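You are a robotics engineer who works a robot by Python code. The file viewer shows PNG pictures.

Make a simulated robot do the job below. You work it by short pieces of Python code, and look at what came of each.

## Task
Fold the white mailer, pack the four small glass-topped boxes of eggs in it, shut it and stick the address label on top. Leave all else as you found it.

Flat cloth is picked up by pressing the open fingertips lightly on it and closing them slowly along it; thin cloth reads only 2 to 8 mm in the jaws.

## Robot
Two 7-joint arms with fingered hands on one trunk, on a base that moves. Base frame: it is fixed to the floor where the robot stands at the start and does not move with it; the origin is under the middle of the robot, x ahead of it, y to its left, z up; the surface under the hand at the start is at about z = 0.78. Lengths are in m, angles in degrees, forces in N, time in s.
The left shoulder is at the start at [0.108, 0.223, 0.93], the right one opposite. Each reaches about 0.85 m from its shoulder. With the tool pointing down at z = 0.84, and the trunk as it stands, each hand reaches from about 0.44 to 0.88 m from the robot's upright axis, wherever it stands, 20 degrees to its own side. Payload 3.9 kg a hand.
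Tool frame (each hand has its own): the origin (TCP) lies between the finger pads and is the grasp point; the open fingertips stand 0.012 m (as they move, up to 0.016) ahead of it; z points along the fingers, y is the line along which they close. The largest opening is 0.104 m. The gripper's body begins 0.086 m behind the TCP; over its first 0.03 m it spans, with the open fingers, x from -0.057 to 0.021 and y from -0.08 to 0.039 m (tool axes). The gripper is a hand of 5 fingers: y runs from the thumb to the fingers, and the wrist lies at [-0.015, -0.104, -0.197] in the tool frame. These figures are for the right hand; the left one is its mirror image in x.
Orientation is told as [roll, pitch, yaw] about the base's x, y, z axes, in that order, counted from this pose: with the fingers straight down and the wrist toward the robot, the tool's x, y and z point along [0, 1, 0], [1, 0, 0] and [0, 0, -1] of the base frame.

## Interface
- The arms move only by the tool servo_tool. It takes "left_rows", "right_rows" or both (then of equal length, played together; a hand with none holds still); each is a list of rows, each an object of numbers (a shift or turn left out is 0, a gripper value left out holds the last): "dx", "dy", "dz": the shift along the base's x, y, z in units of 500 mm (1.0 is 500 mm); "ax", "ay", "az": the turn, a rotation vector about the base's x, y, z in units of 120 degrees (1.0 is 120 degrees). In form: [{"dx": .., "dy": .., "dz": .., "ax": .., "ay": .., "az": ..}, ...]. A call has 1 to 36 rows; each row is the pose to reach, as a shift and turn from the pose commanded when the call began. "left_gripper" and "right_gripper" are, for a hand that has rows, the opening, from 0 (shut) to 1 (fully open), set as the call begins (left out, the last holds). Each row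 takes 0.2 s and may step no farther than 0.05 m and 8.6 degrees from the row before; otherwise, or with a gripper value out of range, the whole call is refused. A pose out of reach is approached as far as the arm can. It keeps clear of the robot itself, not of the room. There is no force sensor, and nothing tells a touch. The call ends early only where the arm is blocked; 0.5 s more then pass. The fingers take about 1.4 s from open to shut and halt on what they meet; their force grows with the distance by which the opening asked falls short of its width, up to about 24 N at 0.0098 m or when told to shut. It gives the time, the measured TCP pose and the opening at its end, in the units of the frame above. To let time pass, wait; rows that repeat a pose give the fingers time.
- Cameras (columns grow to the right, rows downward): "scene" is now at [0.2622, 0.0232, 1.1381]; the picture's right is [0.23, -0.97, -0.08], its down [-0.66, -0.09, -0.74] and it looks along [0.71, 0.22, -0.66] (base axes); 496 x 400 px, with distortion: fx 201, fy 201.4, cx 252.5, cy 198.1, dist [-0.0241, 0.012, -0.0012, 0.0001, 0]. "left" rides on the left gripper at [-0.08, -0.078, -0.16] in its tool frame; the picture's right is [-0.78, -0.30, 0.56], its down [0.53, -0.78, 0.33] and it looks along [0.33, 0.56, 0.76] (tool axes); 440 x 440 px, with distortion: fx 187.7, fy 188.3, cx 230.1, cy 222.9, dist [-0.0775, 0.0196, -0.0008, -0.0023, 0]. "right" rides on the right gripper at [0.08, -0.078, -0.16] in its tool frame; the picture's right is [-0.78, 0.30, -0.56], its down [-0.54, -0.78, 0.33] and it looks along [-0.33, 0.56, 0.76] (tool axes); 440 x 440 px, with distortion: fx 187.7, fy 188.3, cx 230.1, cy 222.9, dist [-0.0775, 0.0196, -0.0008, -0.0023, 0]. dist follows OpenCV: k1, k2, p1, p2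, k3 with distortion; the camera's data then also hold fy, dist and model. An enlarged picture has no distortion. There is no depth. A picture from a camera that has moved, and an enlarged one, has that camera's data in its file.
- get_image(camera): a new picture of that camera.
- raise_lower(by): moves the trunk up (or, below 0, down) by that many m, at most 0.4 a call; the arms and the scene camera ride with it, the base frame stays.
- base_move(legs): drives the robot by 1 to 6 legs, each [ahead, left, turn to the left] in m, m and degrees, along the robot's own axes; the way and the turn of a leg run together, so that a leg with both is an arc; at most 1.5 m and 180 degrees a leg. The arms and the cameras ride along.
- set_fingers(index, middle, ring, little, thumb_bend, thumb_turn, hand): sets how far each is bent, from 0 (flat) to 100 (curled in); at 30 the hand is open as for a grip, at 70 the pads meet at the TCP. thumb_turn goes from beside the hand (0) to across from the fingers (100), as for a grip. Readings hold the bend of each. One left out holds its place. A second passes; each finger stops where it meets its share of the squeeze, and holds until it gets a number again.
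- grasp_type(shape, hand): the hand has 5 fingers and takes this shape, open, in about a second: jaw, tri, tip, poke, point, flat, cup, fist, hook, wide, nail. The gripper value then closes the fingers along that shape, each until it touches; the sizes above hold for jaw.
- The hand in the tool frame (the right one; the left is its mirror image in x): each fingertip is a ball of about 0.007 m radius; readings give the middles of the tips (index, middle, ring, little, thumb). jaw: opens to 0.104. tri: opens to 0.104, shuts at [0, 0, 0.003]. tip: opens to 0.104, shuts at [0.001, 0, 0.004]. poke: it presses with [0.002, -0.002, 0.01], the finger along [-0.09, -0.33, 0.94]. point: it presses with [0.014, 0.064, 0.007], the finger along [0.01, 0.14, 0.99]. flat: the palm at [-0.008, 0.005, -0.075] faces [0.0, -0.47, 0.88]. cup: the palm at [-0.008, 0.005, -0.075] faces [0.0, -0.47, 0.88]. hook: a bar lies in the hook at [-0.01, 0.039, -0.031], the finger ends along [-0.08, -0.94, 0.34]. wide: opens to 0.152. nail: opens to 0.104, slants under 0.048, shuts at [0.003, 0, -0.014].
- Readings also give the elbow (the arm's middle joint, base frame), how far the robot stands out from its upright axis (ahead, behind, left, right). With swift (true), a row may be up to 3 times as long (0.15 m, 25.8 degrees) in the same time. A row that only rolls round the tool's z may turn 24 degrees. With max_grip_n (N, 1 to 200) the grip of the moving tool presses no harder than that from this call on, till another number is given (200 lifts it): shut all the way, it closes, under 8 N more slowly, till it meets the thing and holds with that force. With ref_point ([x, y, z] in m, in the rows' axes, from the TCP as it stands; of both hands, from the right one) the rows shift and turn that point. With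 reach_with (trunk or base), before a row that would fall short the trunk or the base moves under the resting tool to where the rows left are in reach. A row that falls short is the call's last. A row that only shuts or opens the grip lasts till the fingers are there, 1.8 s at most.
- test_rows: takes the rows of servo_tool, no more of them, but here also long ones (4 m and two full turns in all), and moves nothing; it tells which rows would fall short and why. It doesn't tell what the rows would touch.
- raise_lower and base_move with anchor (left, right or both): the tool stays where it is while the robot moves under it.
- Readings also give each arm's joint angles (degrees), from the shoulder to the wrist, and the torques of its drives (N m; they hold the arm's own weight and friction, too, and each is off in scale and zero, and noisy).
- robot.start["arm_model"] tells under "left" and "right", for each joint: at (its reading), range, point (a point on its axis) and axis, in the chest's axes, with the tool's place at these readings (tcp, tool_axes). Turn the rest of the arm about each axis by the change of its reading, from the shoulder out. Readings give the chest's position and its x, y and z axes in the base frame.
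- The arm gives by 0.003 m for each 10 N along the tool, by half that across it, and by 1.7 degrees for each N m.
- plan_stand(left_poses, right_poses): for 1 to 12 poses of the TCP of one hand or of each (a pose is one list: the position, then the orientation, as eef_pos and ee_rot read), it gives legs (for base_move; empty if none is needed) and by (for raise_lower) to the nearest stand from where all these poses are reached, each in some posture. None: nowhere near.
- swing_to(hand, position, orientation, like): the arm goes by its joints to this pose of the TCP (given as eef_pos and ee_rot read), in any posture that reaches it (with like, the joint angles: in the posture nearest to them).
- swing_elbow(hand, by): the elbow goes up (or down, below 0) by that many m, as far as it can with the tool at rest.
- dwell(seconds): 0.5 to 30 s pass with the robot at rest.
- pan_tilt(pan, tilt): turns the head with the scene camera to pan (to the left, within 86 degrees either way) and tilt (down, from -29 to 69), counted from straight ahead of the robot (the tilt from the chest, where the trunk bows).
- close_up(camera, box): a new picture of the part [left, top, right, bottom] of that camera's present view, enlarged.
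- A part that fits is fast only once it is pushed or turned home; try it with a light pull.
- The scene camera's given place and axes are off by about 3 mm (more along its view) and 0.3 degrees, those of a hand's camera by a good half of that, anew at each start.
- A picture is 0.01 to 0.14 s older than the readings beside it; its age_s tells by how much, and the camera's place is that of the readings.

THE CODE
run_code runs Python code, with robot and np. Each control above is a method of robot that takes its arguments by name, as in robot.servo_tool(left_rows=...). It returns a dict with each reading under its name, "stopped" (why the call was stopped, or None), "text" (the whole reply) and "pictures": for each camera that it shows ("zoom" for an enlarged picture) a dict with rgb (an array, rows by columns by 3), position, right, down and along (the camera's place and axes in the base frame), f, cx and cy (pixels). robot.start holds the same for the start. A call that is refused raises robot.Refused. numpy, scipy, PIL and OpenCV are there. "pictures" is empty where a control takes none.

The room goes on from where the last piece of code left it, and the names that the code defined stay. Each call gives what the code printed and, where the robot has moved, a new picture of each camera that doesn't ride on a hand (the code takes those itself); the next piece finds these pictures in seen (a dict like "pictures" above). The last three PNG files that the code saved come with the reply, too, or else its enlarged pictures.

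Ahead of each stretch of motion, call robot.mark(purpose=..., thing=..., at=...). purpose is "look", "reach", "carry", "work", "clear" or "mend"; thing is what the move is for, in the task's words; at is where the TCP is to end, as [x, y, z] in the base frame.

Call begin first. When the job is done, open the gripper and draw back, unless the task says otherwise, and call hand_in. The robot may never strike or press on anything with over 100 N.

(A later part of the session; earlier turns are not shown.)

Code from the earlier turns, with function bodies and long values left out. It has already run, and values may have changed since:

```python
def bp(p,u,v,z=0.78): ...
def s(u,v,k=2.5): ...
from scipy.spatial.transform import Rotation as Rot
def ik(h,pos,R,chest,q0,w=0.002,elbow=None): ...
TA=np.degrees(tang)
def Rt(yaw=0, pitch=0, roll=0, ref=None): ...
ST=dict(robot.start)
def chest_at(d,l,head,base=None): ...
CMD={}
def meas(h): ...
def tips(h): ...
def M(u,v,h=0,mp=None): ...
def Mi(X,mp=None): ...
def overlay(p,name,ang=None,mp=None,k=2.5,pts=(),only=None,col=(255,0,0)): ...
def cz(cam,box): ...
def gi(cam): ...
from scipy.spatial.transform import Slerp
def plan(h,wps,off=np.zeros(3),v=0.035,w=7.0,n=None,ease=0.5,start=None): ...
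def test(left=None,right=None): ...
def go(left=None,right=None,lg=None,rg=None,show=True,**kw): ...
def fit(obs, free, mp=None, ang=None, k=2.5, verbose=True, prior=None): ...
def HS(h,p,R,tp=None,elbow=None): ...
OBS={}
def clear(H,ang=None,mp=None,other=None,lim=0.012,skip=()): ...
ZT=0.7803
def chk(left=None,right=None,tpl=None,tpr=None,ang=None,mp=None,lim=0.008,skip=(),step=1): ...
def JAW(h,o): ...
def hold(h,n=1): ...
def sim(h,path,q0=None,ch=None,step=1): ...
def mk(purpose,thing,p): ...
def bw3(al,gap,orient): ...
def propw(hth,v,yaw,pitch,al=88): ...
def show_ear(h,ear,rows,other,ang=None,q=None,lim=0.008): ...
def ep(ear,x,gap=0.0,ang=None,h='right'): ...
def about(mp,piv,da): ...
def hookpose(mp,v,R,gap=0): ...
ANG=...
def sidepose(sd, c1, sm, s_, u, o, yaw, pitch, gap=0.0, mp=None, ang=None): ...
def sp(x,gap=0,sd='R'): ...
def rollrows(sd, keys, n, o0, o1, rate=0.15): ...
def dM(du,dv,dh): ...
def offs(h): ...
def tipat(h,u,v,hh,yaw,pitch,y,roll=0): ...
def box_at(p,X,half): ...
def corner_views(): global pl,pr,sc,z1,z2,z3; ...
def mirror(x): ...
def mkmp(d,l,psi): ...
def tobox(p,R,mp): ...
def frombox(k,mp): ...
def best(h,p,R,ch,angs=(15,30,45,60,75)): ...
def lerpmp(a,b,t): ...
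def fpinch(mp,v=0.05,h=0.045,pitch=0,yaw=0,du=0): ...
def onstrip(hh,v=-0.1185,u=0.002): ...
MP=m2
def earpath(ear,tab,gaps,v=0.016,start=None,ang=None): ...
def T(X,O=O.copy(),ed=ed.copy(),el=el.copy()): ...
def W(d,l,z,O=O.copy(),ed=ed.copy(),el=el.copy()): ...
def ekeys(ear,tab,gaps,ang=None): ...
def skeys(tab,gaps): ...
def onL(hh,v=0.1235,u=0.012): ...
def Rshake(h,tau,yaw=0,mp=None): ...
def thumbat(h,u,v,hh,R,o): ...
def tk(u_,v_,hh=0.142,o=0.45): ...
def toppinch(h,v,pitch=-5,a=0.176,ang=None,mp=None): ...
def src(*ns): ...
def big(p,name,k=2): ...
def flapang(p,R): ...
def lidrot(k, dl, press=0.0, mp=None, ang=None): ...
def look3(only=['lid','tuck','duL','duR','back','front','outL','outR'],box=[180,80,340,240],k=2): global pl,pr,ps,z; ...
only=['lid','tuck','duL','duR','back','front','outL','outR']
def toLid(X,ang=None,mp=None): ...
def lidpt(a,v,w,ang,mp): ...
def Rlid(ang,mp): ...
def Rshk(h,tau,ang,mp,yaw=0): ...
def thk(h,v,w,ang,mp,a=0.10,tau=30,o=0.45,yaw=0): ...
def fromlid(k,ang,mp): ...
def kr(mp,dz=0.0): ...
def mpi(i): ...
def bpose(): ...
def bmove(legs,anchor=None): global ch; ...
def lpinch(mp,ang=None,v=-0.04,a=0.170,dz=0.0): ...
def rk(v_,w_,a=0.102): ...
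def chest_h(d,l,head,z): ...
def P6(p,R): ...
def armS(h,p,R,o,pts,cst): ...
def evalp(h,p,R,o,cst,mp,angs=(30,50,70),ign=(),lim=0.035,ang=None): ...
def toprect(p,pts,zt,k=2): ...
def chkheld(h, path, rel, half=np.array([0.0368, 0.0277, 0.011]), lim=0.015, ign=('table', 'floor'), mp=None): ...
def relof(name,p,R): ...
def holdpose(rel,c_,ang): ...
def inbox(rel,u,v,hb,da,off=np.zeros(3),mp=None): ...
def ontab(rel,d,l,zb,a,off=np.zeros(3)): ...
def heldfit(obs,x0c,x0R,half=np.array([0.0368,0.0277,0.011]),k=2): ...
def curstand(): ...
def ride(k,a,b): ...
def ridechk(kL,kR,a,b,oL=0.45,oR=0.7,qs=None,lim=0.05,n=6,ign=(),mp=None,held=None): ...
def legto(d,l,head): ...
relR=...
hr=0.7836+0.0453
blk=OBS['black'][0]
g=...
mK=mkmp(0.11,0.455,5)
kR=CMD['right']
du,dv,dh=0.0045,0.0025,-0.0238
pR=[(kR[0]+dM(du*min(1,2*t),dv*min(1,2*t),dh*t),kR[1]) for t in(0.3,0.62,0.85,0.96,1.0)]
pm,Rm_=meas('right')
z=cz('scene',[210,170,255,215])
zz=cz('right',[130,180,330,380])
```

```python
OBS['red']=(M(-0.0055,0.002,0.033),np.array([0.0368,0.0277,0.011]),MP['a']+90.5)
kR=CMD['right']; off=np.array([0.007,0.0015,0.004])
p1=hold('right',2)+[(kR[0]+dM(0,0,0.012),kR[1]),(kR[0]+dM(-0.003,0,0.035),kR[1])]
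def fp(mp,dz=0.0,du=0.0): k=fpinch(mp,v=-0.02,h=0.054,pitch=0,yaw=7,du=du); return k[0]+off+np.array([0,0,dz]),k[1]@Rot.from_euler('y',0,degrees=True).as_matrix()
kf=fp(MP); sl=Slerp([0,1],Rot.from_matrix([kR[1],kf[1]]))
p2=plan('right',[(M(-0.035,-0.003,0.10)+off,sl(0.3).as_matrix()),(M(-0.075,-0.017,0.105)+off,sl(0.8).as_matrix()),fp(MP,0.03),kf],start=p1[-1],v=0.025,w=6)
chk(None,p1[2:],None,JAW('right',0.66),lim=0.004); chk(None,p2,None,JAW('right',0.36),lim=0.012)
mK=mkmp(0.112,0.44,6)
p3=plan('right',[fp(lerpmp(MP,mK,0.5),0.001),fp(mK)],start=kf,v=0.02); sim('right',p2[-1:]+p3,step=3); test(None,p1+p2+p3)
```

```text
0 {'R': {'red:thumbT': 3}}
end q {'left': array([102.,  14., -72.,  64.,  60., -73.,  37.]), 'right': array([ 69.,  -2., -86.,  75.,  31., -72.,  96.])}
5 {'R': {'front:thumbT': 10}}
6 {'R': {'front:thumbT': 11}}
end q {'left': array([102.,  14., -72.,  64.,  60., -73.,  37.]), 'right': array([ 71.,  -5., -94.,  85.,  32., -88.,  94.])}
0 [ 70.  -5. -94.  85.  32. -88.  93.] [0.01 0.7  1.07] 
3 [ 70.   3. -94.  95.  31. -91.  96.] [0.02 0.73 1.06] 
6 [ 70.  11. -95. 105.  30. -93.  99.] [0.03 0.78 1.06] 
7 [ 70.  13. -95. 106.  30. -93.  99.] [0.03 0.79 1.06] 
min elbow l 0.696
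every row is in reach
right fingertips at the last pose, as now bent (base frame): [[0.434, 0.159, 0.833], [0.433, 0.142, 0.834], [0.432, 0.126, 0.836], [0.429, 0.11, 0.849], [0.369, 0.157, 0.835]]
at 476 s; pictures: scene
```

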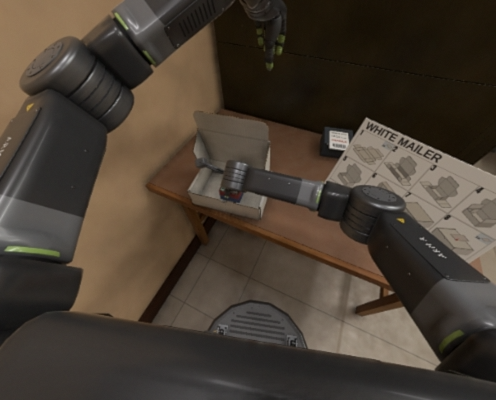

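```python
mk('clear','red box of eggs',p1[-1][0])
r=go(None,p1,rg=0.68,show=False)
mk('reach','front wall of the mailer',kf[0])
r=go(None,p2,rg=0.36)
print(Mi(tips('right')).round(3))
z=cz('scene',[160,130,290,260]); overlay(z,'a.png',k=2,only=only); zz=cz('right',[80,80,380,380]); overlay(zz,'b.png',k=2,only=['floor','back','front','inL','inR'])
```

```text
left T [0.2665 0.395  1.1867] err mm [-5.6 -1.8 -3.3] deg [0.2 0.9 0.5] w 0.0467 elb [-0.11  0.25  1.25] q [102  15 -72  65  60 -74  38]
right T [0.0204 0.3652 0.8368] err mm [-9.2 -2.5 -4.8] deg [-0.3  0.8  0.2] w 0.0381 elb [0.   0.7  1.06] q [ 69  -4 -93  87  31 -90  93]
t 480.2 
[[-0.065 -0.011  0.049]
 [-0.062 -0.03   0.049]
 [-0.06  -0.044  0.052]
 [-0.056 -0.059  0.065]
 [-0.117 -0.024  0.051]]
at 480 s; pictures: scene, a.png, b.png
```

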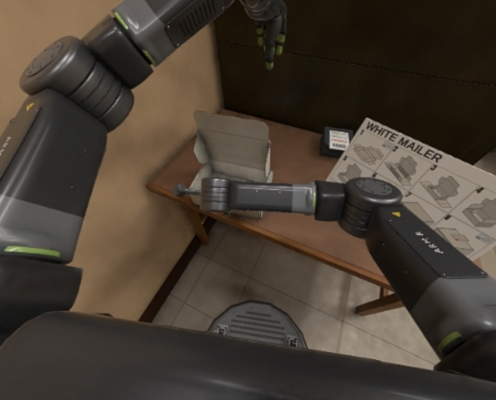

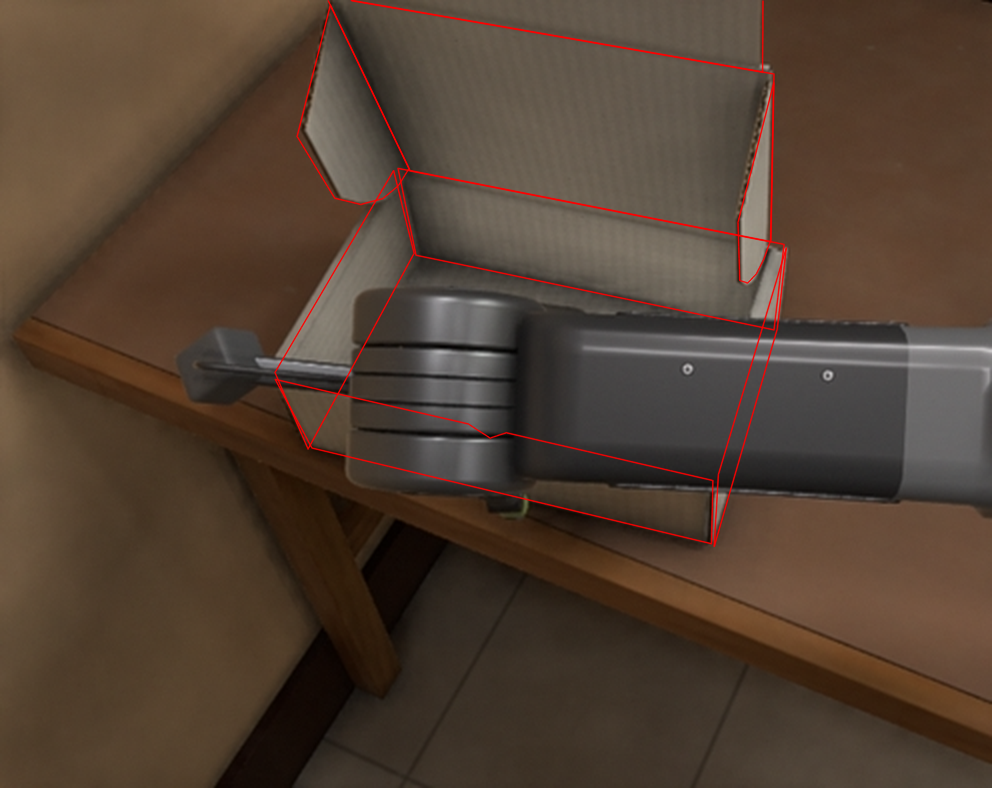

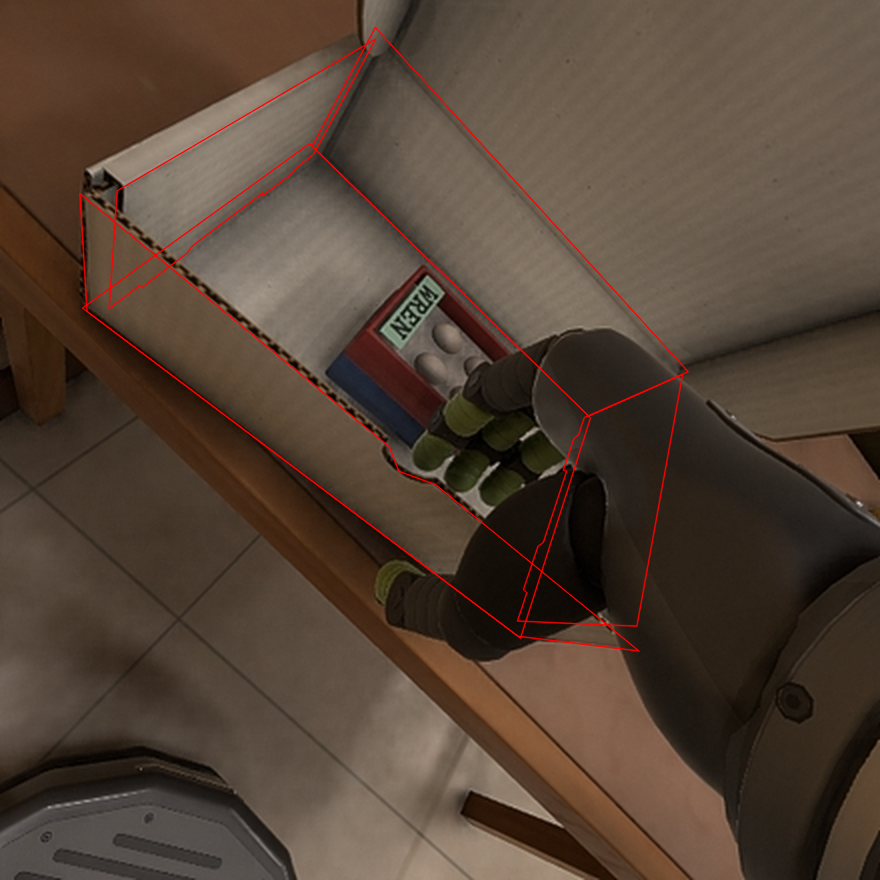

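```python
S0=curstand(); S2=(-0.18,0.50,8)
RK=Rt(31,-4,3); gK=np.r_[(blk-0.005*Rt(38.4)[:,0])[:2],ZT+0.0165]
kLpre=(W(0.225,0.175,0.935),Rt(36,-4,3)); print('post ride',T(ride(kLpre,S0,S2)[0]))
pLa=plan('left',[(W(0.25,0.23,1.165),Rt(22,-9,0))],v=0.028)
kR=CMD['right']; mk('work','the mailer',p3[-1][0])
r=go(None,[(kR[0]+dM(0.003,0,0),kR[1])],rg=0.0,max_grip_n=15,show=False)
off=off+dM(0.002,0,0)
p3=plan('right',[fp(lerpmp(MP,mK,0.5),0.001),fp(mK)],v=0.018)
r=go(pLa,p3)
mprev=dict(MP); MP.update(mK)
for n_ in('blue','red'):
    c_,hf,an=OBS[n_]; OBS[n_]=(M(*Mi(c_,mprev)),hf,an+MP['a']-mprev['a'])
z=cz('scene',[190,130,320,260]); overlay(z,'a.png',k=2,only=only); zz=cz('right',[80,80,380,380]); overlay(zz,'b.png',k=2,only=['floor','back','front','inL','inR'])
```

```text
post ride [0.4587 0.1491 0.935 ]
left T [0.2473 0.2334 1.1601] err mm [-3.6 -2.5 -4.9] deg [0.  0.9 0.3] w 0.0467 elb [-0.16  0.19  1.23] q [100  27 -73  64  58 -77  40]
right T [0.0271 0.4689 0.8382] err mm [-8.7 -1.2 -3.4] deg [-0.2  0.6  0.3] w 0.0 elb [0.03 0.79 1.06] q [ 68  13 -94 108  29 -94  98]
t 482.9
at 483 s; pictures: scene, a.png, b.png
```

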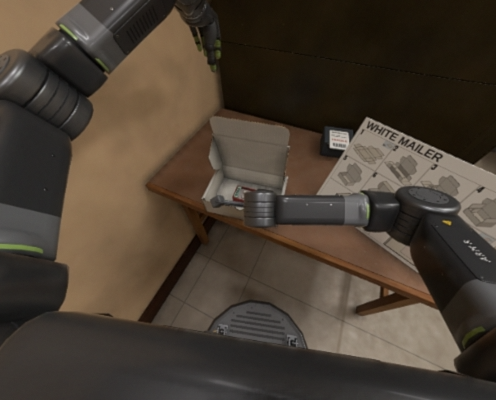

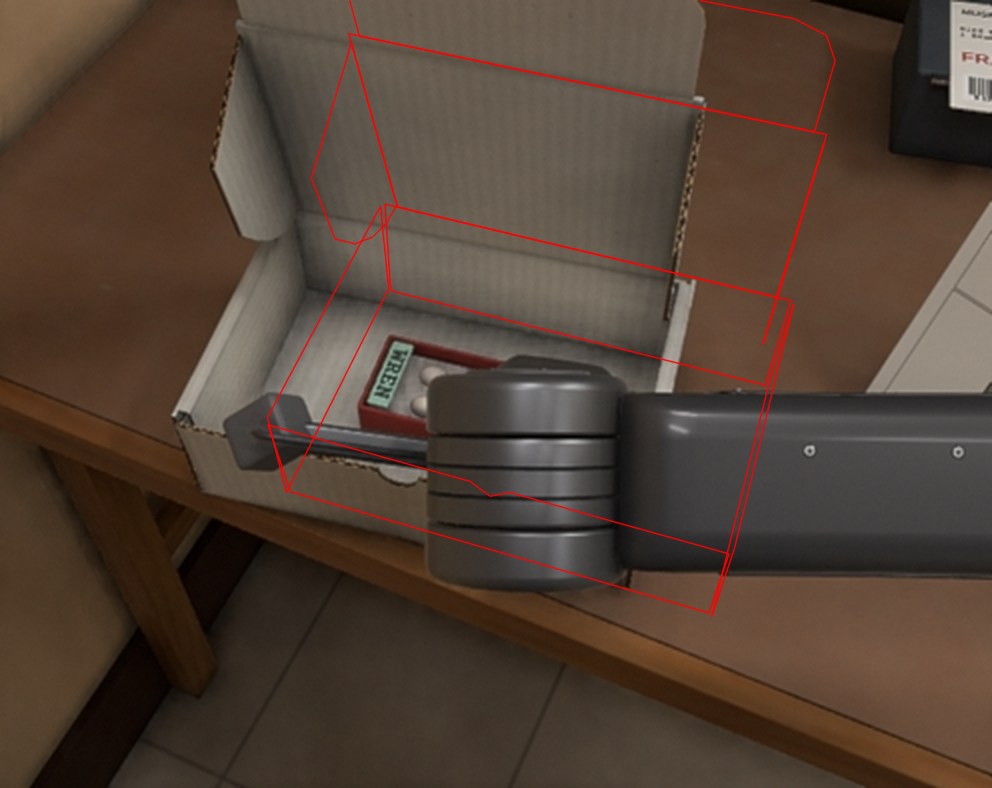

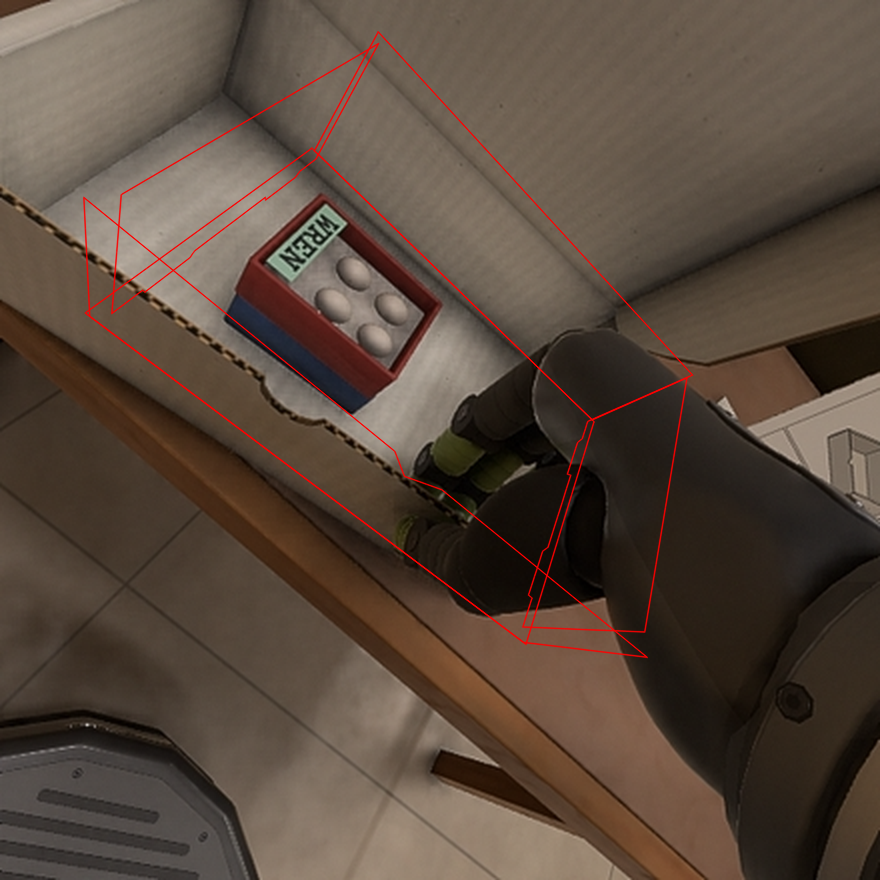

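```python
obs=[(z,'lid',(0.3158,0.1155),(239,22),2),(z,'lid',(0.3158,-0.1155),(701,98),2),(z,'duL',(0.286,0.1806),(210,166),2),(z,'duL',(0.2268,0.1806),(240,235),2),(z,'outL',(-0.0828,0.1255,-0.003),(202,492),2),(z,'outL',(-0.0828,0.2005,-0.003),(171,417),2),(z,'outR',(0.0828,-0.2005,-0.003),(697,282),2),(zz,'floor',(0.080,0.118),(223,96),2),(zz,'front',(-0.1561,0.0107),(262,378),2),(zz,'front',(-0.1561,-0.0107),(324,422),2)]
m_,a_=fit(obs,['x','y','a','lid','duL']); MP.update(m_); ANG.update(a_)
kb=tobox(*CMD['right'],MP); print(kb[0]); mK=mkmp(0.112,0.44,8)
p3=plan('right',[frombox(kb,mK)],v=0.016)
mk('work','the mailer',p3[-1][0])
r=go(None,p3); MP.update(mK)
z=cz('scene',[190,130,320,260]); overlay(z,'a.png',k=2,only=only); zz=cz('right',[60,60,360,360]); overlay(zz,'b.png',k=2,only=['floor','back','front','inL','inR'])
```

```text
{'x': 496.7, 'y': 211.0, 'a': -7.2, 'lid': 15.4, 'duL': 91.1} res [-1.2 -0.2  3.7  1.1  0.3  0.5 -0.1 -1.6 -2.4  0.3 -0.7  0.4  1.2  0.4 -1.2 -2.8  1.2  0.4 -0.2 -0.5] centreT [0.098  0.3898 0.7836] rel 9.6
[-0.0747 -0.064   0.058 ]
left T [0.2466 0.2321 1.1603] err mm [-3.9 -1.  -4.7] deg [0.  0.9 0.2] w 0.0467 elb [-0.15  0.19  1.23] q [100  27 -74  64  58 -77  41]
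right T [0.038  0.5197 0.8375] err mm [-10.3  -3.2  -4.1] deg [-0.1  0.7  0.3] w 0.0 elb [0.03 0.84 1.06] q [ 68  22 -94 114  28 -94  99]
t 484.3
at 484 s; pictures: scene, a.png, b.png
```

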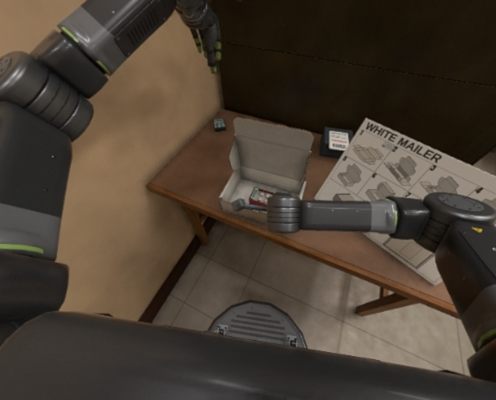

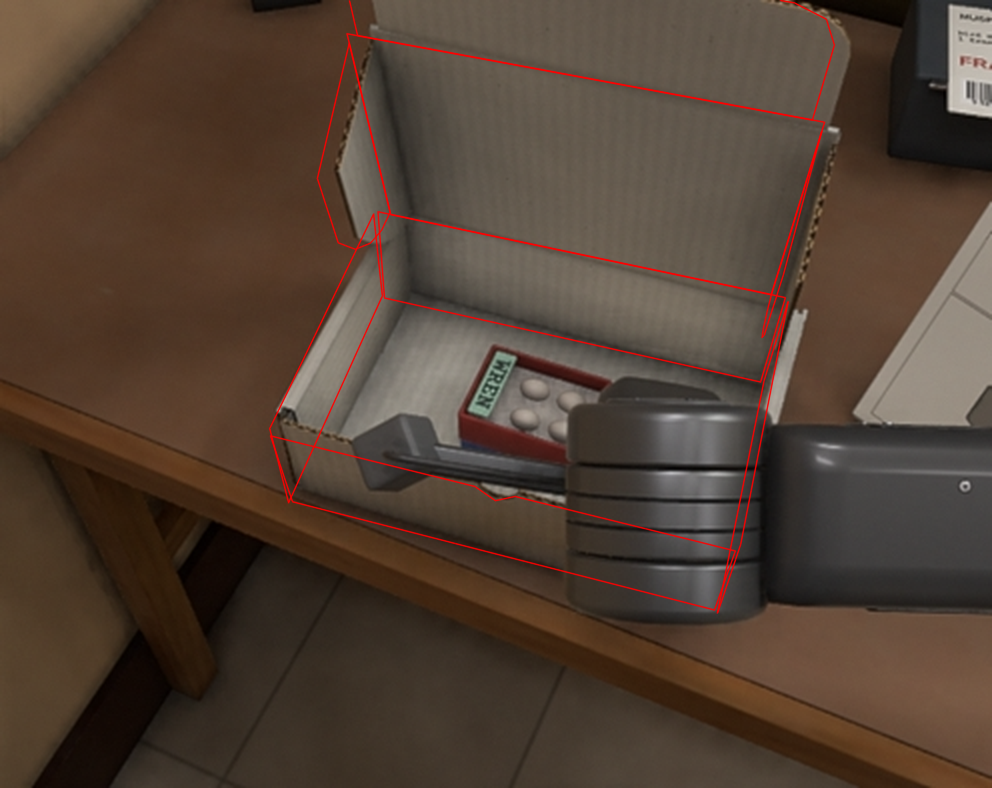

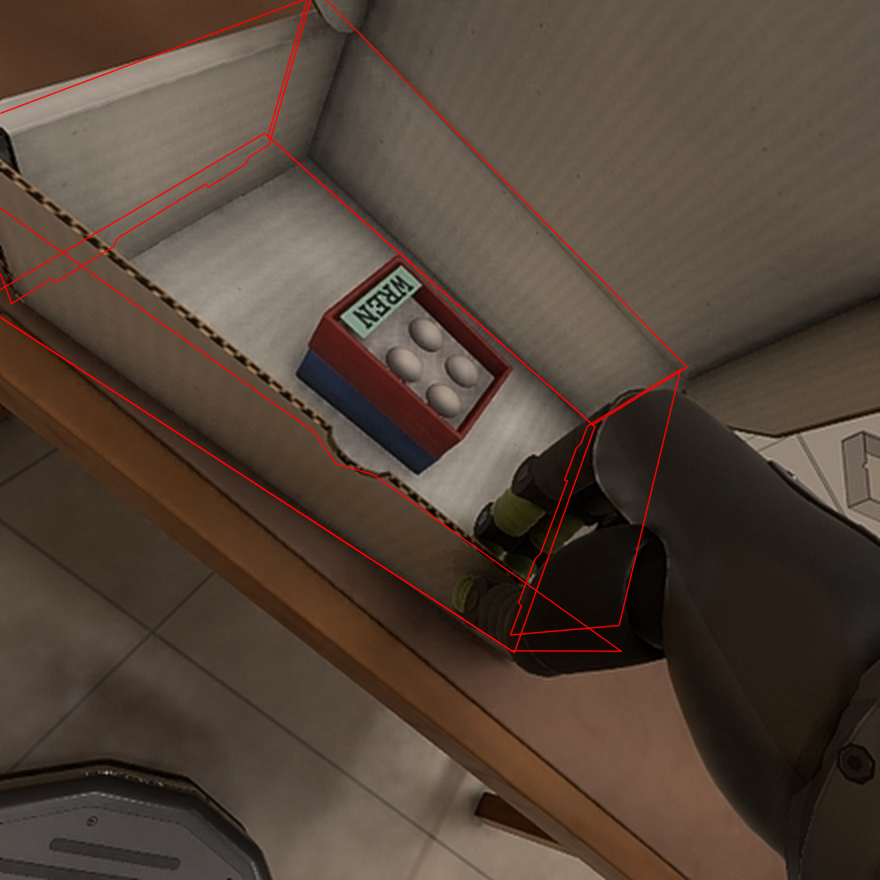

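```python
obs=[(z,'lid',(0.3158,0.1155),(374,27),2),(z,'lid',(0.3158,-0.1155),(834,129),2),(z,'duL',(0.286,0.1806),(335,171),2),(z,'duL',(0.2268,0.1806),(356,238),2),(z,'outL',(-0.0828,0.1255,-0.003),(296,485),2),(z,'outL',(-0.0828,0.2005,-0.003),(278,410),2),(z,'outR',(0.0828,-0.2005,-0.003),(808,312),2),(zz,'floor',(0.080,0.118),(305,164),2),(zz,'front',(-0.1561,0.0107),(328,425),2),(zz,'front',(-0.1561,-0.0107),(386,473),2)]
m_,a_=fit(obs,['x','y','a','lid','duL']); MP.update(m_); ANG.update(a_)
def setstack():
    OBS['blue']=(M(-0.005,0.002,0.011),np.array([0.0368,0.0277,0.011]),MP['a']+90.5); OBS['red']=(M(-0.0055,0.002,0.033),np.array([0.0368,0.0277,0.011]),MP['a']+90.5)
setstack()
kR=CMD['right']; kpark=(W(0.10,0.72,1.16),Rt(8,-12))
pR=hold('right',2)+plan('right',[(kR[0]+dM(0,0.004,0.05),kR[1]),(kR[0]+dM(-0.015,-0.05,0.085),kR[1]),(W(0.06,0.66,1.02),Rt(10,-6)),kpark],v=0.04)
pL=plan('left',[(W(0.235,0.19,1.06),Rt(31,-6,2)),kLpre],v=0.025); print(len(pR),len(pL))
chk(pL,pR,JAW('left',0.86),JAW('right',0.3),lim=0.025,skip=('front',)); qR=sim('right',pR,step=3); qL=sim('left',pL,step=4)
ridechk(kLpre,kpark,S0,S2,oL=0.86,oR=0.3,qs=dict(left=qL,right=qR),lim=0.06)
cst=chest_at(S2[0],S2[1],TA+S2[2]); q=qL
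for k in plan('left',[(gK+np.array([0,0,0.06]),RK),(gK,RK)],start=ride(kLpre,S0,S2),v=0.04):
    q,e,er,pts=ik('left',*k,cst,q); c_=clear(armS('left',*k,0.86,pts,cst),lim=0.06); print(q.round(0),round(e,3),sorted([(a,b) for a,b in c_.items() if not a.startswith(('black','table'))],key=lambda kv:kv[1])[:2],c_.get('wall:arm'),c_.get('wall:upper'))
test(pL,pR)
```

```text
{'x': 498.2, 'y': 151.6, 'a': -11.8, 'lid': 16.1, 'duL': 90.9} res [-1.7  0.3  4.7  1.7  0.3 -0.2  0.2 -1.8 -0.8  1.2 -0.9  1.2  1.8 -0.8 -0.5 -4.8  0.3  0.8 -0.8 -1.1] centreT [0.1166 0.4463 0.7836] rel 5.0
14 11
0 {'R': {'feR:little': 17, 'feR:littleT': 16, 'outR:little': 18, 'outR:littleT': 18, 'stR:little': 11, 'stR:littleT': 12, 'inR:ring': 23, 'inR:ringT': 24, 'inR:little': 9, 'inR:littleT': 9, 'red:index': 22, 'red:indexT': 22}}
1 {'R': {'feR:little': 17, 'feR:littleT': 16, 'outR:little': 18, 'outR:littleT': 18, 'stR:little': 11, 'stR:littleT': 12, 'inR:ring': 23, 'inR:ringT': 24, 'inR:little': 9, 'inR:littleT': 9, 'red:index': 22, 'red:indexT': 22}}
2 {'R': {'feR:littleT': 23, 'outR:littleT': 24, 'stR:little': 22, 'stR:littleT': 17, 'inR:little': 22, 'inR:littleT': 16}}
end q {'left': array([ 81.,  31., -82.,  65.,  44., -68.,  60.]), 'right': array([  99.,   59.,  -62.,  134.,   66., -103.,   74.])}
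0 [ 68.  21. -94. 113.  29. -93.  98.] [0.03 0.84 1.06] 
3 [ 73.  21. -89. 117.  35. -98.  97.] [0.04 0.84 1.09] 
6 [  78.   37.  -83.  134.   42. -103.   95.] [0.04 0.92 1.12] 
9 [  86.   51.  -74.  141.   53. -102.   88.] [0.01 1.   1.17] 
12 [  97.   58.  -64.  136.   65. -103.   76.] [-0.01  1.03  1.21] 
13 [  99.   59.  -62.  134.   66. -103.   74.] [-0.02  1.03  1.22] 
min elbow l 0.837
0 [ 99.  27. -74.  63.  57. -76.  41.] [-0.15  0.19  1.23] 
4 [ 92.  31. -77.  67.  51. -74.  50.] [-0.16  0.17  1.19] 
8 [ 84.  31. -80.  66.  46. -70.  57.] [-0.17  0.17  1.15] 
10 [ 81.  31. -82.  65.  44. -68.  60.] [-0.17  0.17  1.13] 
min elbow l 0.169
left [ 81.  31. -82.  65.  44. -68.  60.] 
right [  99.   59.  -62.  134.   66. -103.   74.] 
0.0 {'left': [('tuck:cam', 41), ('tuck:wrist', 48)]}
0.2 {'left': [('tuck:wrist', 57)]}
0.4 {}
0.6 {'left': [('wall:arm', 58)]}
0.8 {'left': [('wall:arm', 41)]}
1.0 {'left': [('wall:arm', 25), ('wall:upper', 46)]}
[ 80.  31. -82.  64.  44. -66.  60.] 0.0 [('wall:arm', 23), ('wall:upper', 44)] 23 44
[ 78.  32. -82.  61.  43. -62.  59.] 0.0 [('wall:arm', 20), ('wall:upper', 41)] 20 41
[ 76.  32. -82.  57.  43. -59.  59.] 0.0 [('wall:arm', 19), ('wall:littleT', 24)] 19 40
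[ 74.  32. -83.  53.  42. -55.  58.] 0.0 [('wall:littleT', 7), ('wall:little', 8)] 22 43
[ 71.  29. -83.  48.  41. -51.  59.] 0.0 [('wall:littleT', 7), ('wall:little', 8)] 34 53
[ 70.  28. -83.  45.  41. -48.  59.] 0.0 [('wall:littleT', 7), ('wall:little', 8)] 41 59
every row is in reach
left fingertips at the last pose, as now bent (base frame): [[0.706, 0.383, 0.929], [0.7, 0.399, 0.93], [0.695, 0.414, 0.935], [0.691, 0.429, 0.948], [0.646, 0.368, 0.927]]
right fingertips at the last pose, as now bent (base frame): [[0.402, -0.103, 1.154], [0.398, -0.12, 1.153], [0.392, -0.135, 1.156], [0.389, -0.15, 1.168], [0.388, -0.106, 1.151]]
at 484 s; pictures: scene
```

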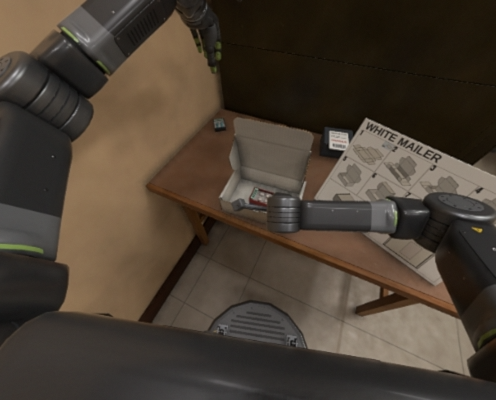

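```python
kpark=(W(0.14,0.69,1.16),Rt(8,-12))
pR=hold('right',2)+plan('right',[(kR[0]+dM(0,0.004,0.05),kR[1]),(kR[0]+dM(-0.005,-0.05,0.085),kR[1]),(W(0.075,0.635,1.0),Rt(10,-3)),(W(0.11,0.665,1.09),Rt(9,-8)),kpark],v=0.04)
chk(None,pR,None,JAW('right',0.3),lim=0.025,skip=('front','feR','outR','stR','inR')); qR=sim('right',pR,step=3)
for S2 in [(-0.19,0.535,2),(-0.195,0.55,-3)]:
    print(S2); ridechk(kLpre,kpark,S0,S2,oL=0.86,oR=0.3,qs=dict(left=qL,right=qR),lim=0.06,n=4)
    cst=chest_at(S2[0],S2[1],TA+S2[2]); q=qL
    for k in plan('left',[(gK+np.array([0,0,0.06]),RK),(gK,RK)],start=ride(kLpre,S0,S2),v=0.05):
        q,e,er,pts=ik('left',*k,cst,q); c_=clear(armS('left',*k,0.86,pts,cst),lim=0.08); print(q.round(0),round(e,3),c_.get('wall:arm'),c_.get('wall:upper'))
```

```text
0 {'R': {'red:index': 22, 'red:indexT': 22}}
1 {'R': {'red:index': 22, 'red:indexT': 22}}
4 {'R': {'duR:ring': 23}}
5 {'R': {'duR:middle': 19}}
end q {'left': array([100.,  27., -73.,  63.,  58., -76.,  40.]), 'right': array([  98.,   53.,  -66.,  126.,   61., -101.,   72.])}
0 [ 68.  21. -94. 113.  29. -93.  98.] [0.03 0.84 1.06] 
3 [ 73.  21. -89. 117.  35. -98.  97.] [0.04 0.84 1.09] 
6 [  79.   37.  -83.  131.   43. -100.   93.] [0.04 0.92 1.13] 
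9 [  87.   48.  -74.  133.   53. -100.   85.] [0.02 0.98 1.17] 
12 [  96.   52.  -67.  127.   60. -101.   74.] [0.01 1.   1.21] 
13 [  98.   53.  -66.  126.   61. -101.   72.] [0.   1.01 1.22] 
min elbow l 0.837
(-0.19, 0.535, 2)
left [ 81.  31. -82.  65.  44. -68.  60.] 
right [  98.   53.  -66.  126.   61. -101.   72.] 
0.0 {'left': [('tuck:cam', 41), ('tuck:wrist', 48)]}
0.33 {'left': [('tuck:wrist', 54)]}
0.67 {}
1.0 {}
[ 80.  33. -82.  65.  44. -67.  60.] 0.0 79 None
[ 78.  36. -82.  64.  44. -64.  59.] 0.0 64 None
[ 77.  39. -82.  63.  44. -61.  59.] 0.0 51 73
[ 75.  41. -81.  60.  44. -57.  58.] 0.0 42 65
[ 73.  42. -81.  56.  45. -54.  56.] 0.0 36 60
[ 70.  40. -82.  50.  44. -49.  57.] 0.0 47 70
[ 68.  38. -82.  47.  44. -46.  57.] 0.0 56 77
(-0.195, 0.55, -3)
left [ 81.  31. -82.  65.  44. -68.  60.] 
right [  98.   53.  -66.  126.   61. -101.   72.] 
0.0 {'left': [('tuck:cam', 41), ('tuck:wrist', 48)]}
0.33 {'left': [('tuck:wrist', 46), ('tuck:arm', 47)]}
0.67 {'left': [('tuck:arm', 54)]}
1.0 {'left': [('rear:index', 42), ('rear:middle', 42)]}
[ 80.  33. -82.  66.  44. -67.  60.] 0.0 None None
[ 79.  38. -81.  67.  44. -65.  60.] 0.0 None None
[ 77.  42. -81.  67.  44. -63.  60.] 0.0 74 None
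[ 75.  46. -81.  66.  44. -60.  60.] 0.0 58 None
[ 74.  48. -81.  64.  45. -57.  59.] 0.0 46 71
[ 72.  50. -81.  59.  46. -53.  57.] 0.0 38 64
[ 69.  48. -82.  54.  45. -48.  58.] 0.0 47 72
[ 67.  46. -82.  50.  45. -45.  58.] 0.0 55 79
at 484 s; pictures: none, as the robot has not moved
```

```python
S2=(-0.19,0.535,2)
mk('reach','black box of eggs',gK)
r=go(pL,pR,lg=0.86,rg=0.3,max_grip_n=200)
print('elbows',T(np.array(ST['left_elbow'])),T(np.array(ST['right_elbow'])))
if abs(T(np.array(ST['left_elbow']))[1]-0.17)<0.02 and not r.get('stopped'):
    r=bmove([legto(*S2)])
ps=gi('scene'); pl=gi('left'); z=cz('scene',[150,150,300,300]); overlay(z,'a.png',k=2,only=only)
zz=cz('left',box_at(pl,blk,60)); big(zz,'b.png',2); big(pl,'c.png',2)
```

```text
left T [0.2198 0.1781 0.932 ] err mm [-5.9 -1.5 -3. ] deg [-0.2  0.9  0.3] w 0.0886 elb [-0.17  0.17  1.13] q [ 81  32 -81  67  44 -69  60]
right T [0.1303 0.6947 1.1546] err mm [-10.7  -1.7  -5.4] deg [-0.   1.   0.2] w 0.0318 elb [-0.    1.01  1.21] q [  98   54  -65  128   63 -102   73]
t 488.2 
elbows [-0.1721  0.1683  1.1349] [-0.0008  1.0103  1.2132]
left T [0.4718 0.2562 0.9323] err mm [-6.1  0.  -2.7] deg [-0.1  0.9  0.3] w 0.0886 elb [0.1  0.15 1.13] q [ 81  32 -81  67  44 -70  60]
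right T [0.2545 0.7318 1.1543] err mm [-10.7   1.1  -5.7] deg [0.2 0.9 0.2] w 0.0318 elb [0.05 1.   1.21] q [  98   54  -65  128   63 -102   73]
t 490.5 
base T [-0.1919  0.537 ] head rel 2.1 stopped None
at 490 s; pictures: scene, a.png, b.png, c.png
```

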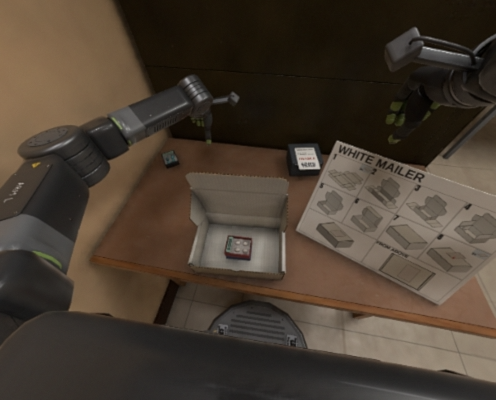

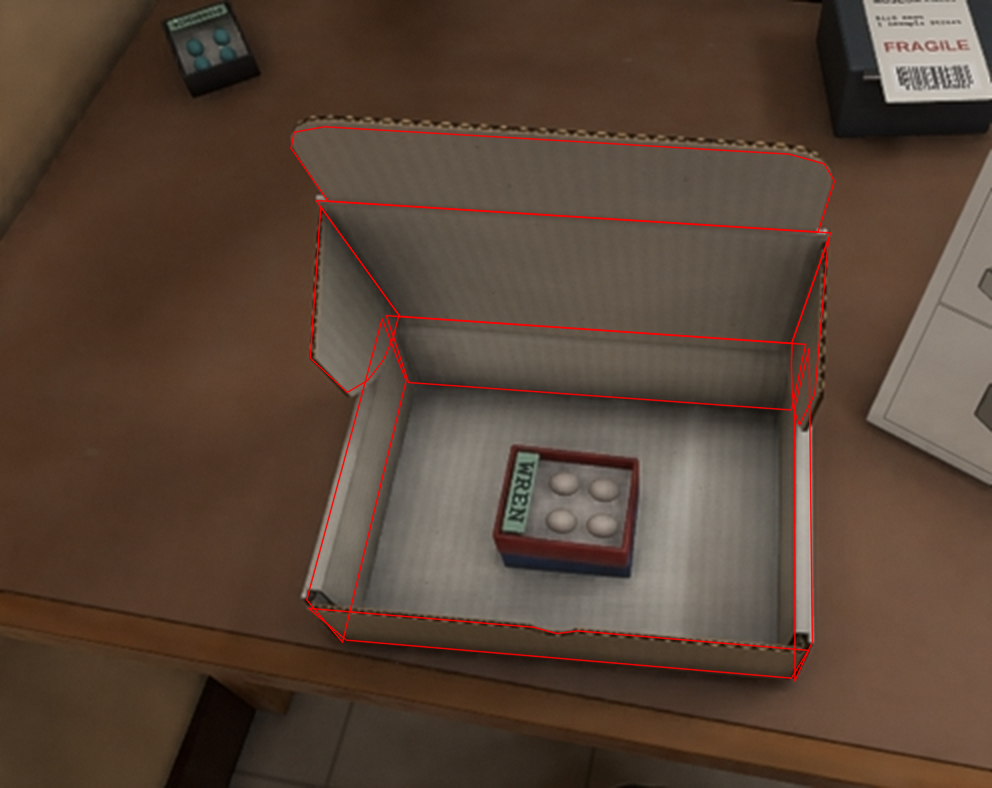

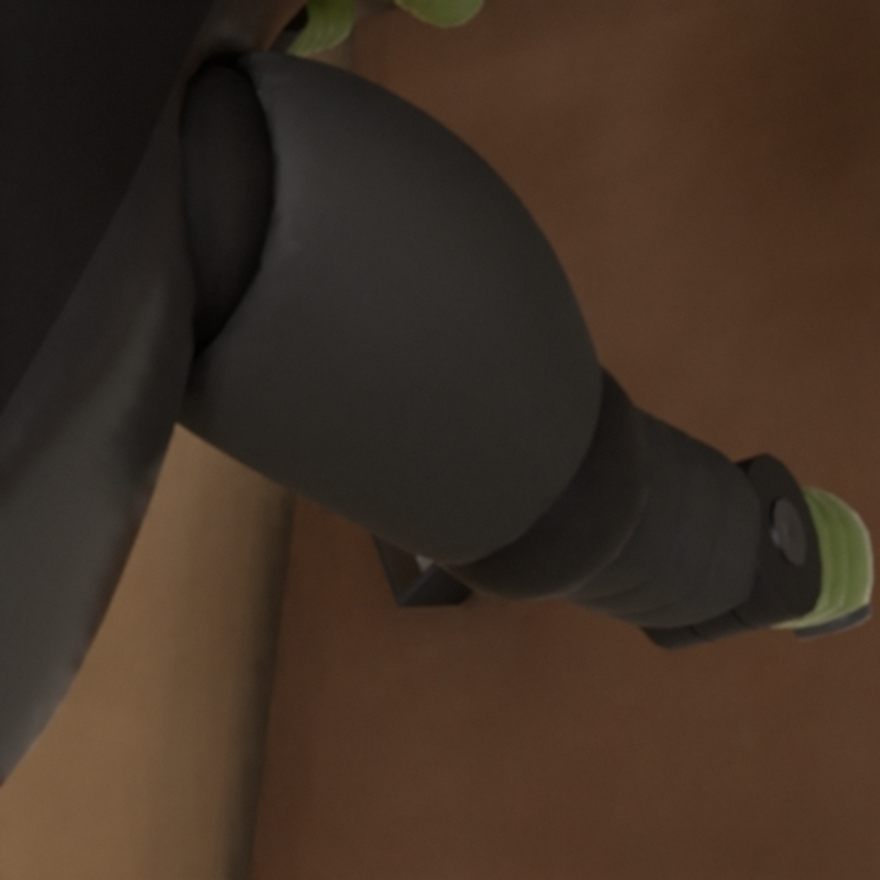

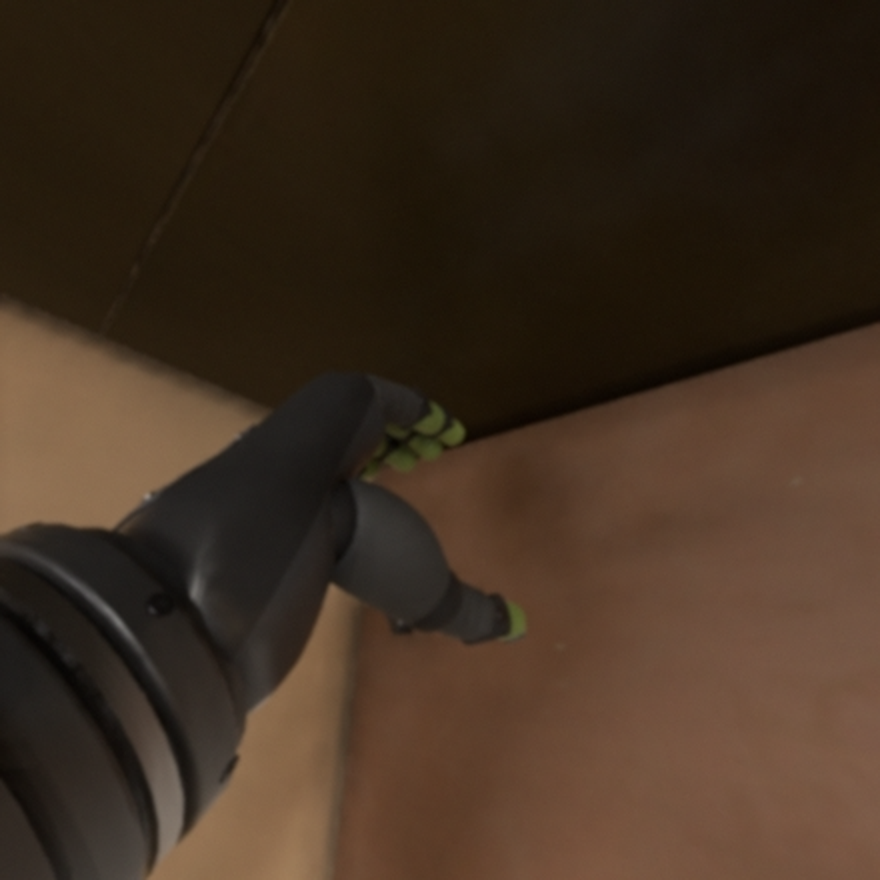

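```python
zTop=z; zLab7=cz('scene',[282,138,326,182])
off=np.array([0.006,0.0,0.003])
pL=plan('left',[(gK+off+W(0,0.045,0.085)-W(0,0,0),RK),(gK+off+W(0,0.004,0.04)-W(0,0,0),RK)],v=0.035)
r=go(pL,None)
pl=gi('left'); zz=cz('left',box_at(pl,blk,70)); big(zz,'b.png',2); z=cz('scene',[140,110,220,190]); big(z,'a.png',2); big(zLab7,'c.png',2)
print(T(tips('left')).round(3))
```

```text
left T [0.4564 0.0774 0.8348] err mm [-4.1  1.3 -5. ] deg [-0.2  1.1  0.5] w 0.0886 elb [0.06 0.11 1.09] q [ 72  40 -80  51  46 -52  54]
right T [0.2562 0.7313 1.1544] err mm [-8.9  1.1 -5.6] deg [0.2 1.  0.2] w 0.0318 elb [0.05 1.   1.22] q [  98   53  -65  128   63 -102   73]
t 492.4 
[[0.504 0.055 0.834]
 [0.494 0.041 0.834]
 [0.486 0.027 0.839]
 [0.478 0.015 0.856]
 [0.412 0.105 0.829]]
at 492 s; pictures: scene, b.png, a.png, c.png
```

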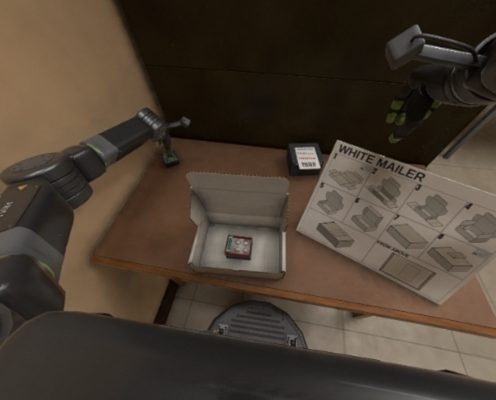

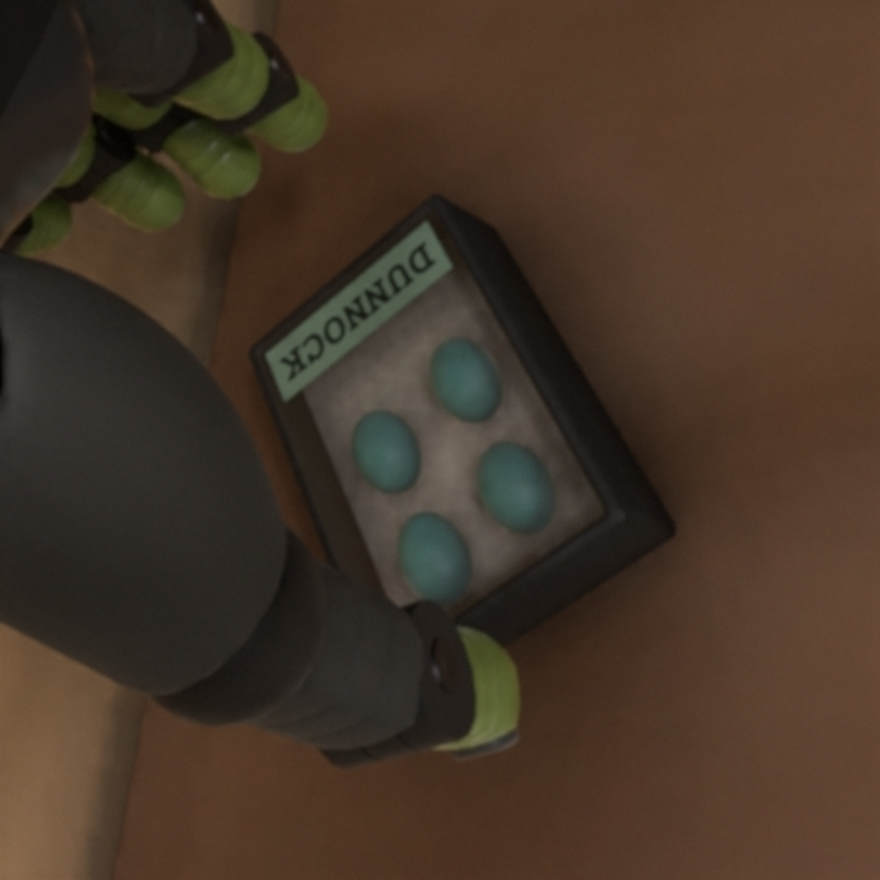

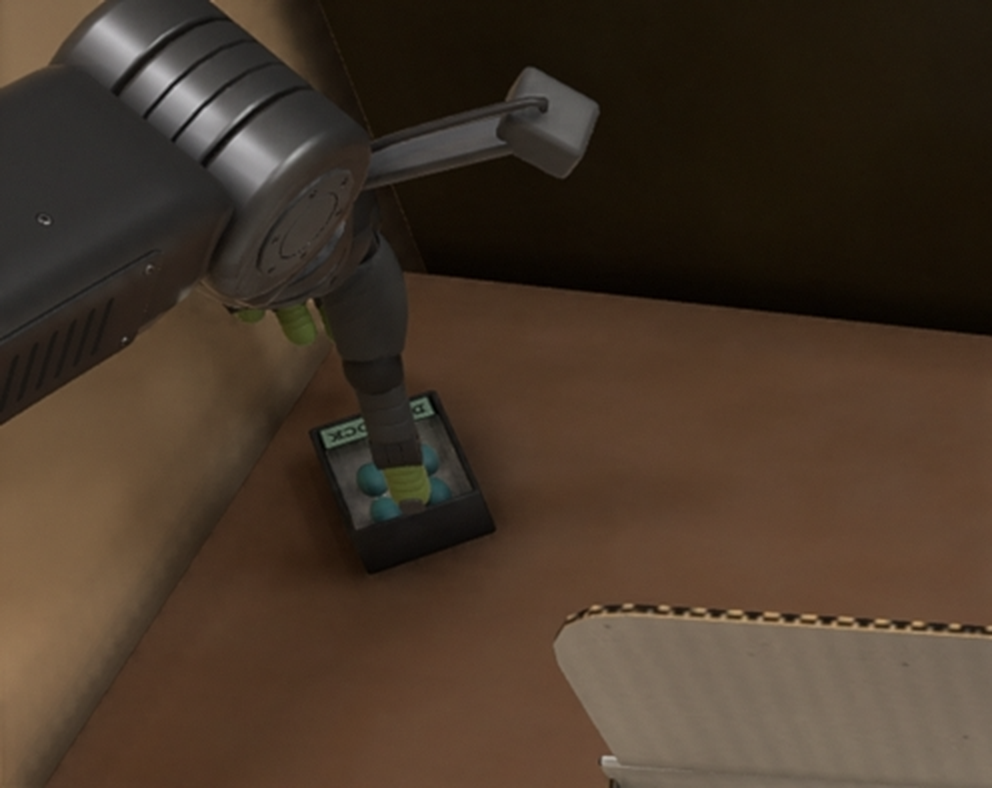

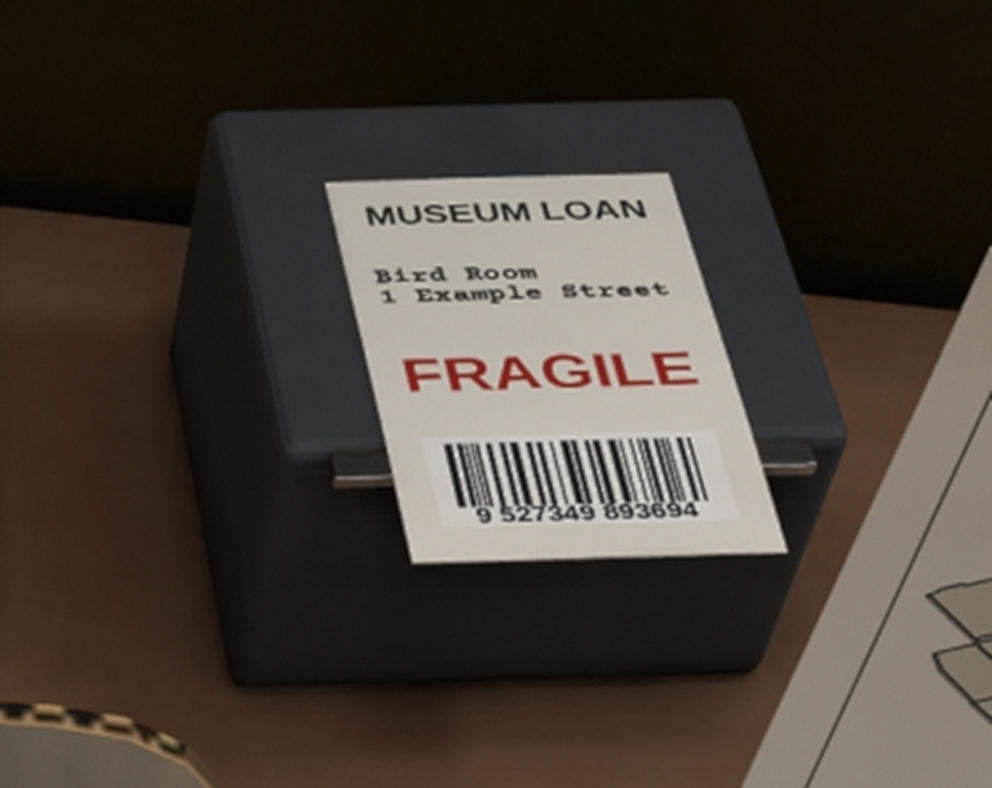

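```python
X=np.array([bp(zz,*s(*q,2),z=ZT+0.022) for q in [(436,191),(628,514),(248,351)]]); t=T(X); print(t.round(4),np.linalg.norm(t[1]-t[0]),np.linalg.norm(t[2]-t[0]))
cK=(X[1]+X[2])/2; e=t[0]-t[1]; aK=np.degrees(np.arctan2(-e[1],e[0])); print(T(cK),aK)
cK=np.r_[cK[:2],0.7914]; OBS['black']=(cK,np.array([0.0366,0.0277,0.011]),TA+aK); blk=cK
RK=Rt(32,-3,3); gK=np.r_[(blk-0.005*Rt(aK)[:,0])[:2],ZT+0.0165]
c_=clear(HS('left',gK,RK),lim=0.012); print(c_)
off=np.array([0.005,-0.001,0.0035])
pL=[(gK+off+np.array([0,0,dz]),RK) for dz in(0.03,0.017,0.006,0.0)]
if np.linalg.norm(T(cK)[:2]-[0.4518,0.0712])<0.006:
    mk('reach','black box of eggs',gK); r=go(pL,None)
    print('err',((meas('left')[0]-gK)*1000).round(1),'tips',T(tips('left')).round(3),(tips('left')[:,2]-ZT).round(4))
    zz=cz('left',[130,170,310,350]); big(zz,'b.png',2)
```

```text
[[0.4983 0.0714 0.8023]
 [0.4405 0.1174 0.8023]
 [0.4638 0.0279 0.8023]] 0.07385486739356793 0.05551145179142127
[0.4522 0.0727 0.8023] 38.4978093418543
{'wall:little': 9, 'wall:littleT': 7, 'table:indexT': 9, 'table:middleT': 8, 'table:thumbT': 2, 'black:index': 7, 'black:indexT': 8, 'black:middle': 11, 'black:middleT': 9, 'black:ringT': 11, 'black:thumb': 5, 'black:thumbT': 7}
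left T [0.4559 0.0766 0.7966] err mm [-4.4  0.9 -3.7] deg [-0.1  1.   0.4] w 0.0886 elb [0.07 0.12 1.08] q [ 69  36 -80  44  45 -49  54]
right T [0.2564 0.7313 1.1543] err mm [-8.7  1.  -5.7] deg [0.2 1.  0.2] w 0.0318 elb [0.05 1.   1.22] q [  98   53  -65  128   63 -102   73]
t 493.5 
err [ 0.6 -0.1 -0.2] tips [[0.503 0.053 0.795]
 [0.493 0.039 0.795]
 [0.485 0.026 0.8  ]
 [0.477 0.014 0.817]
 [0.412 0.105 0.791]] [0.0144 0.0143 0.0193 0.0364 0.011 ]
at 493 s; pictures: scene, b.png
```

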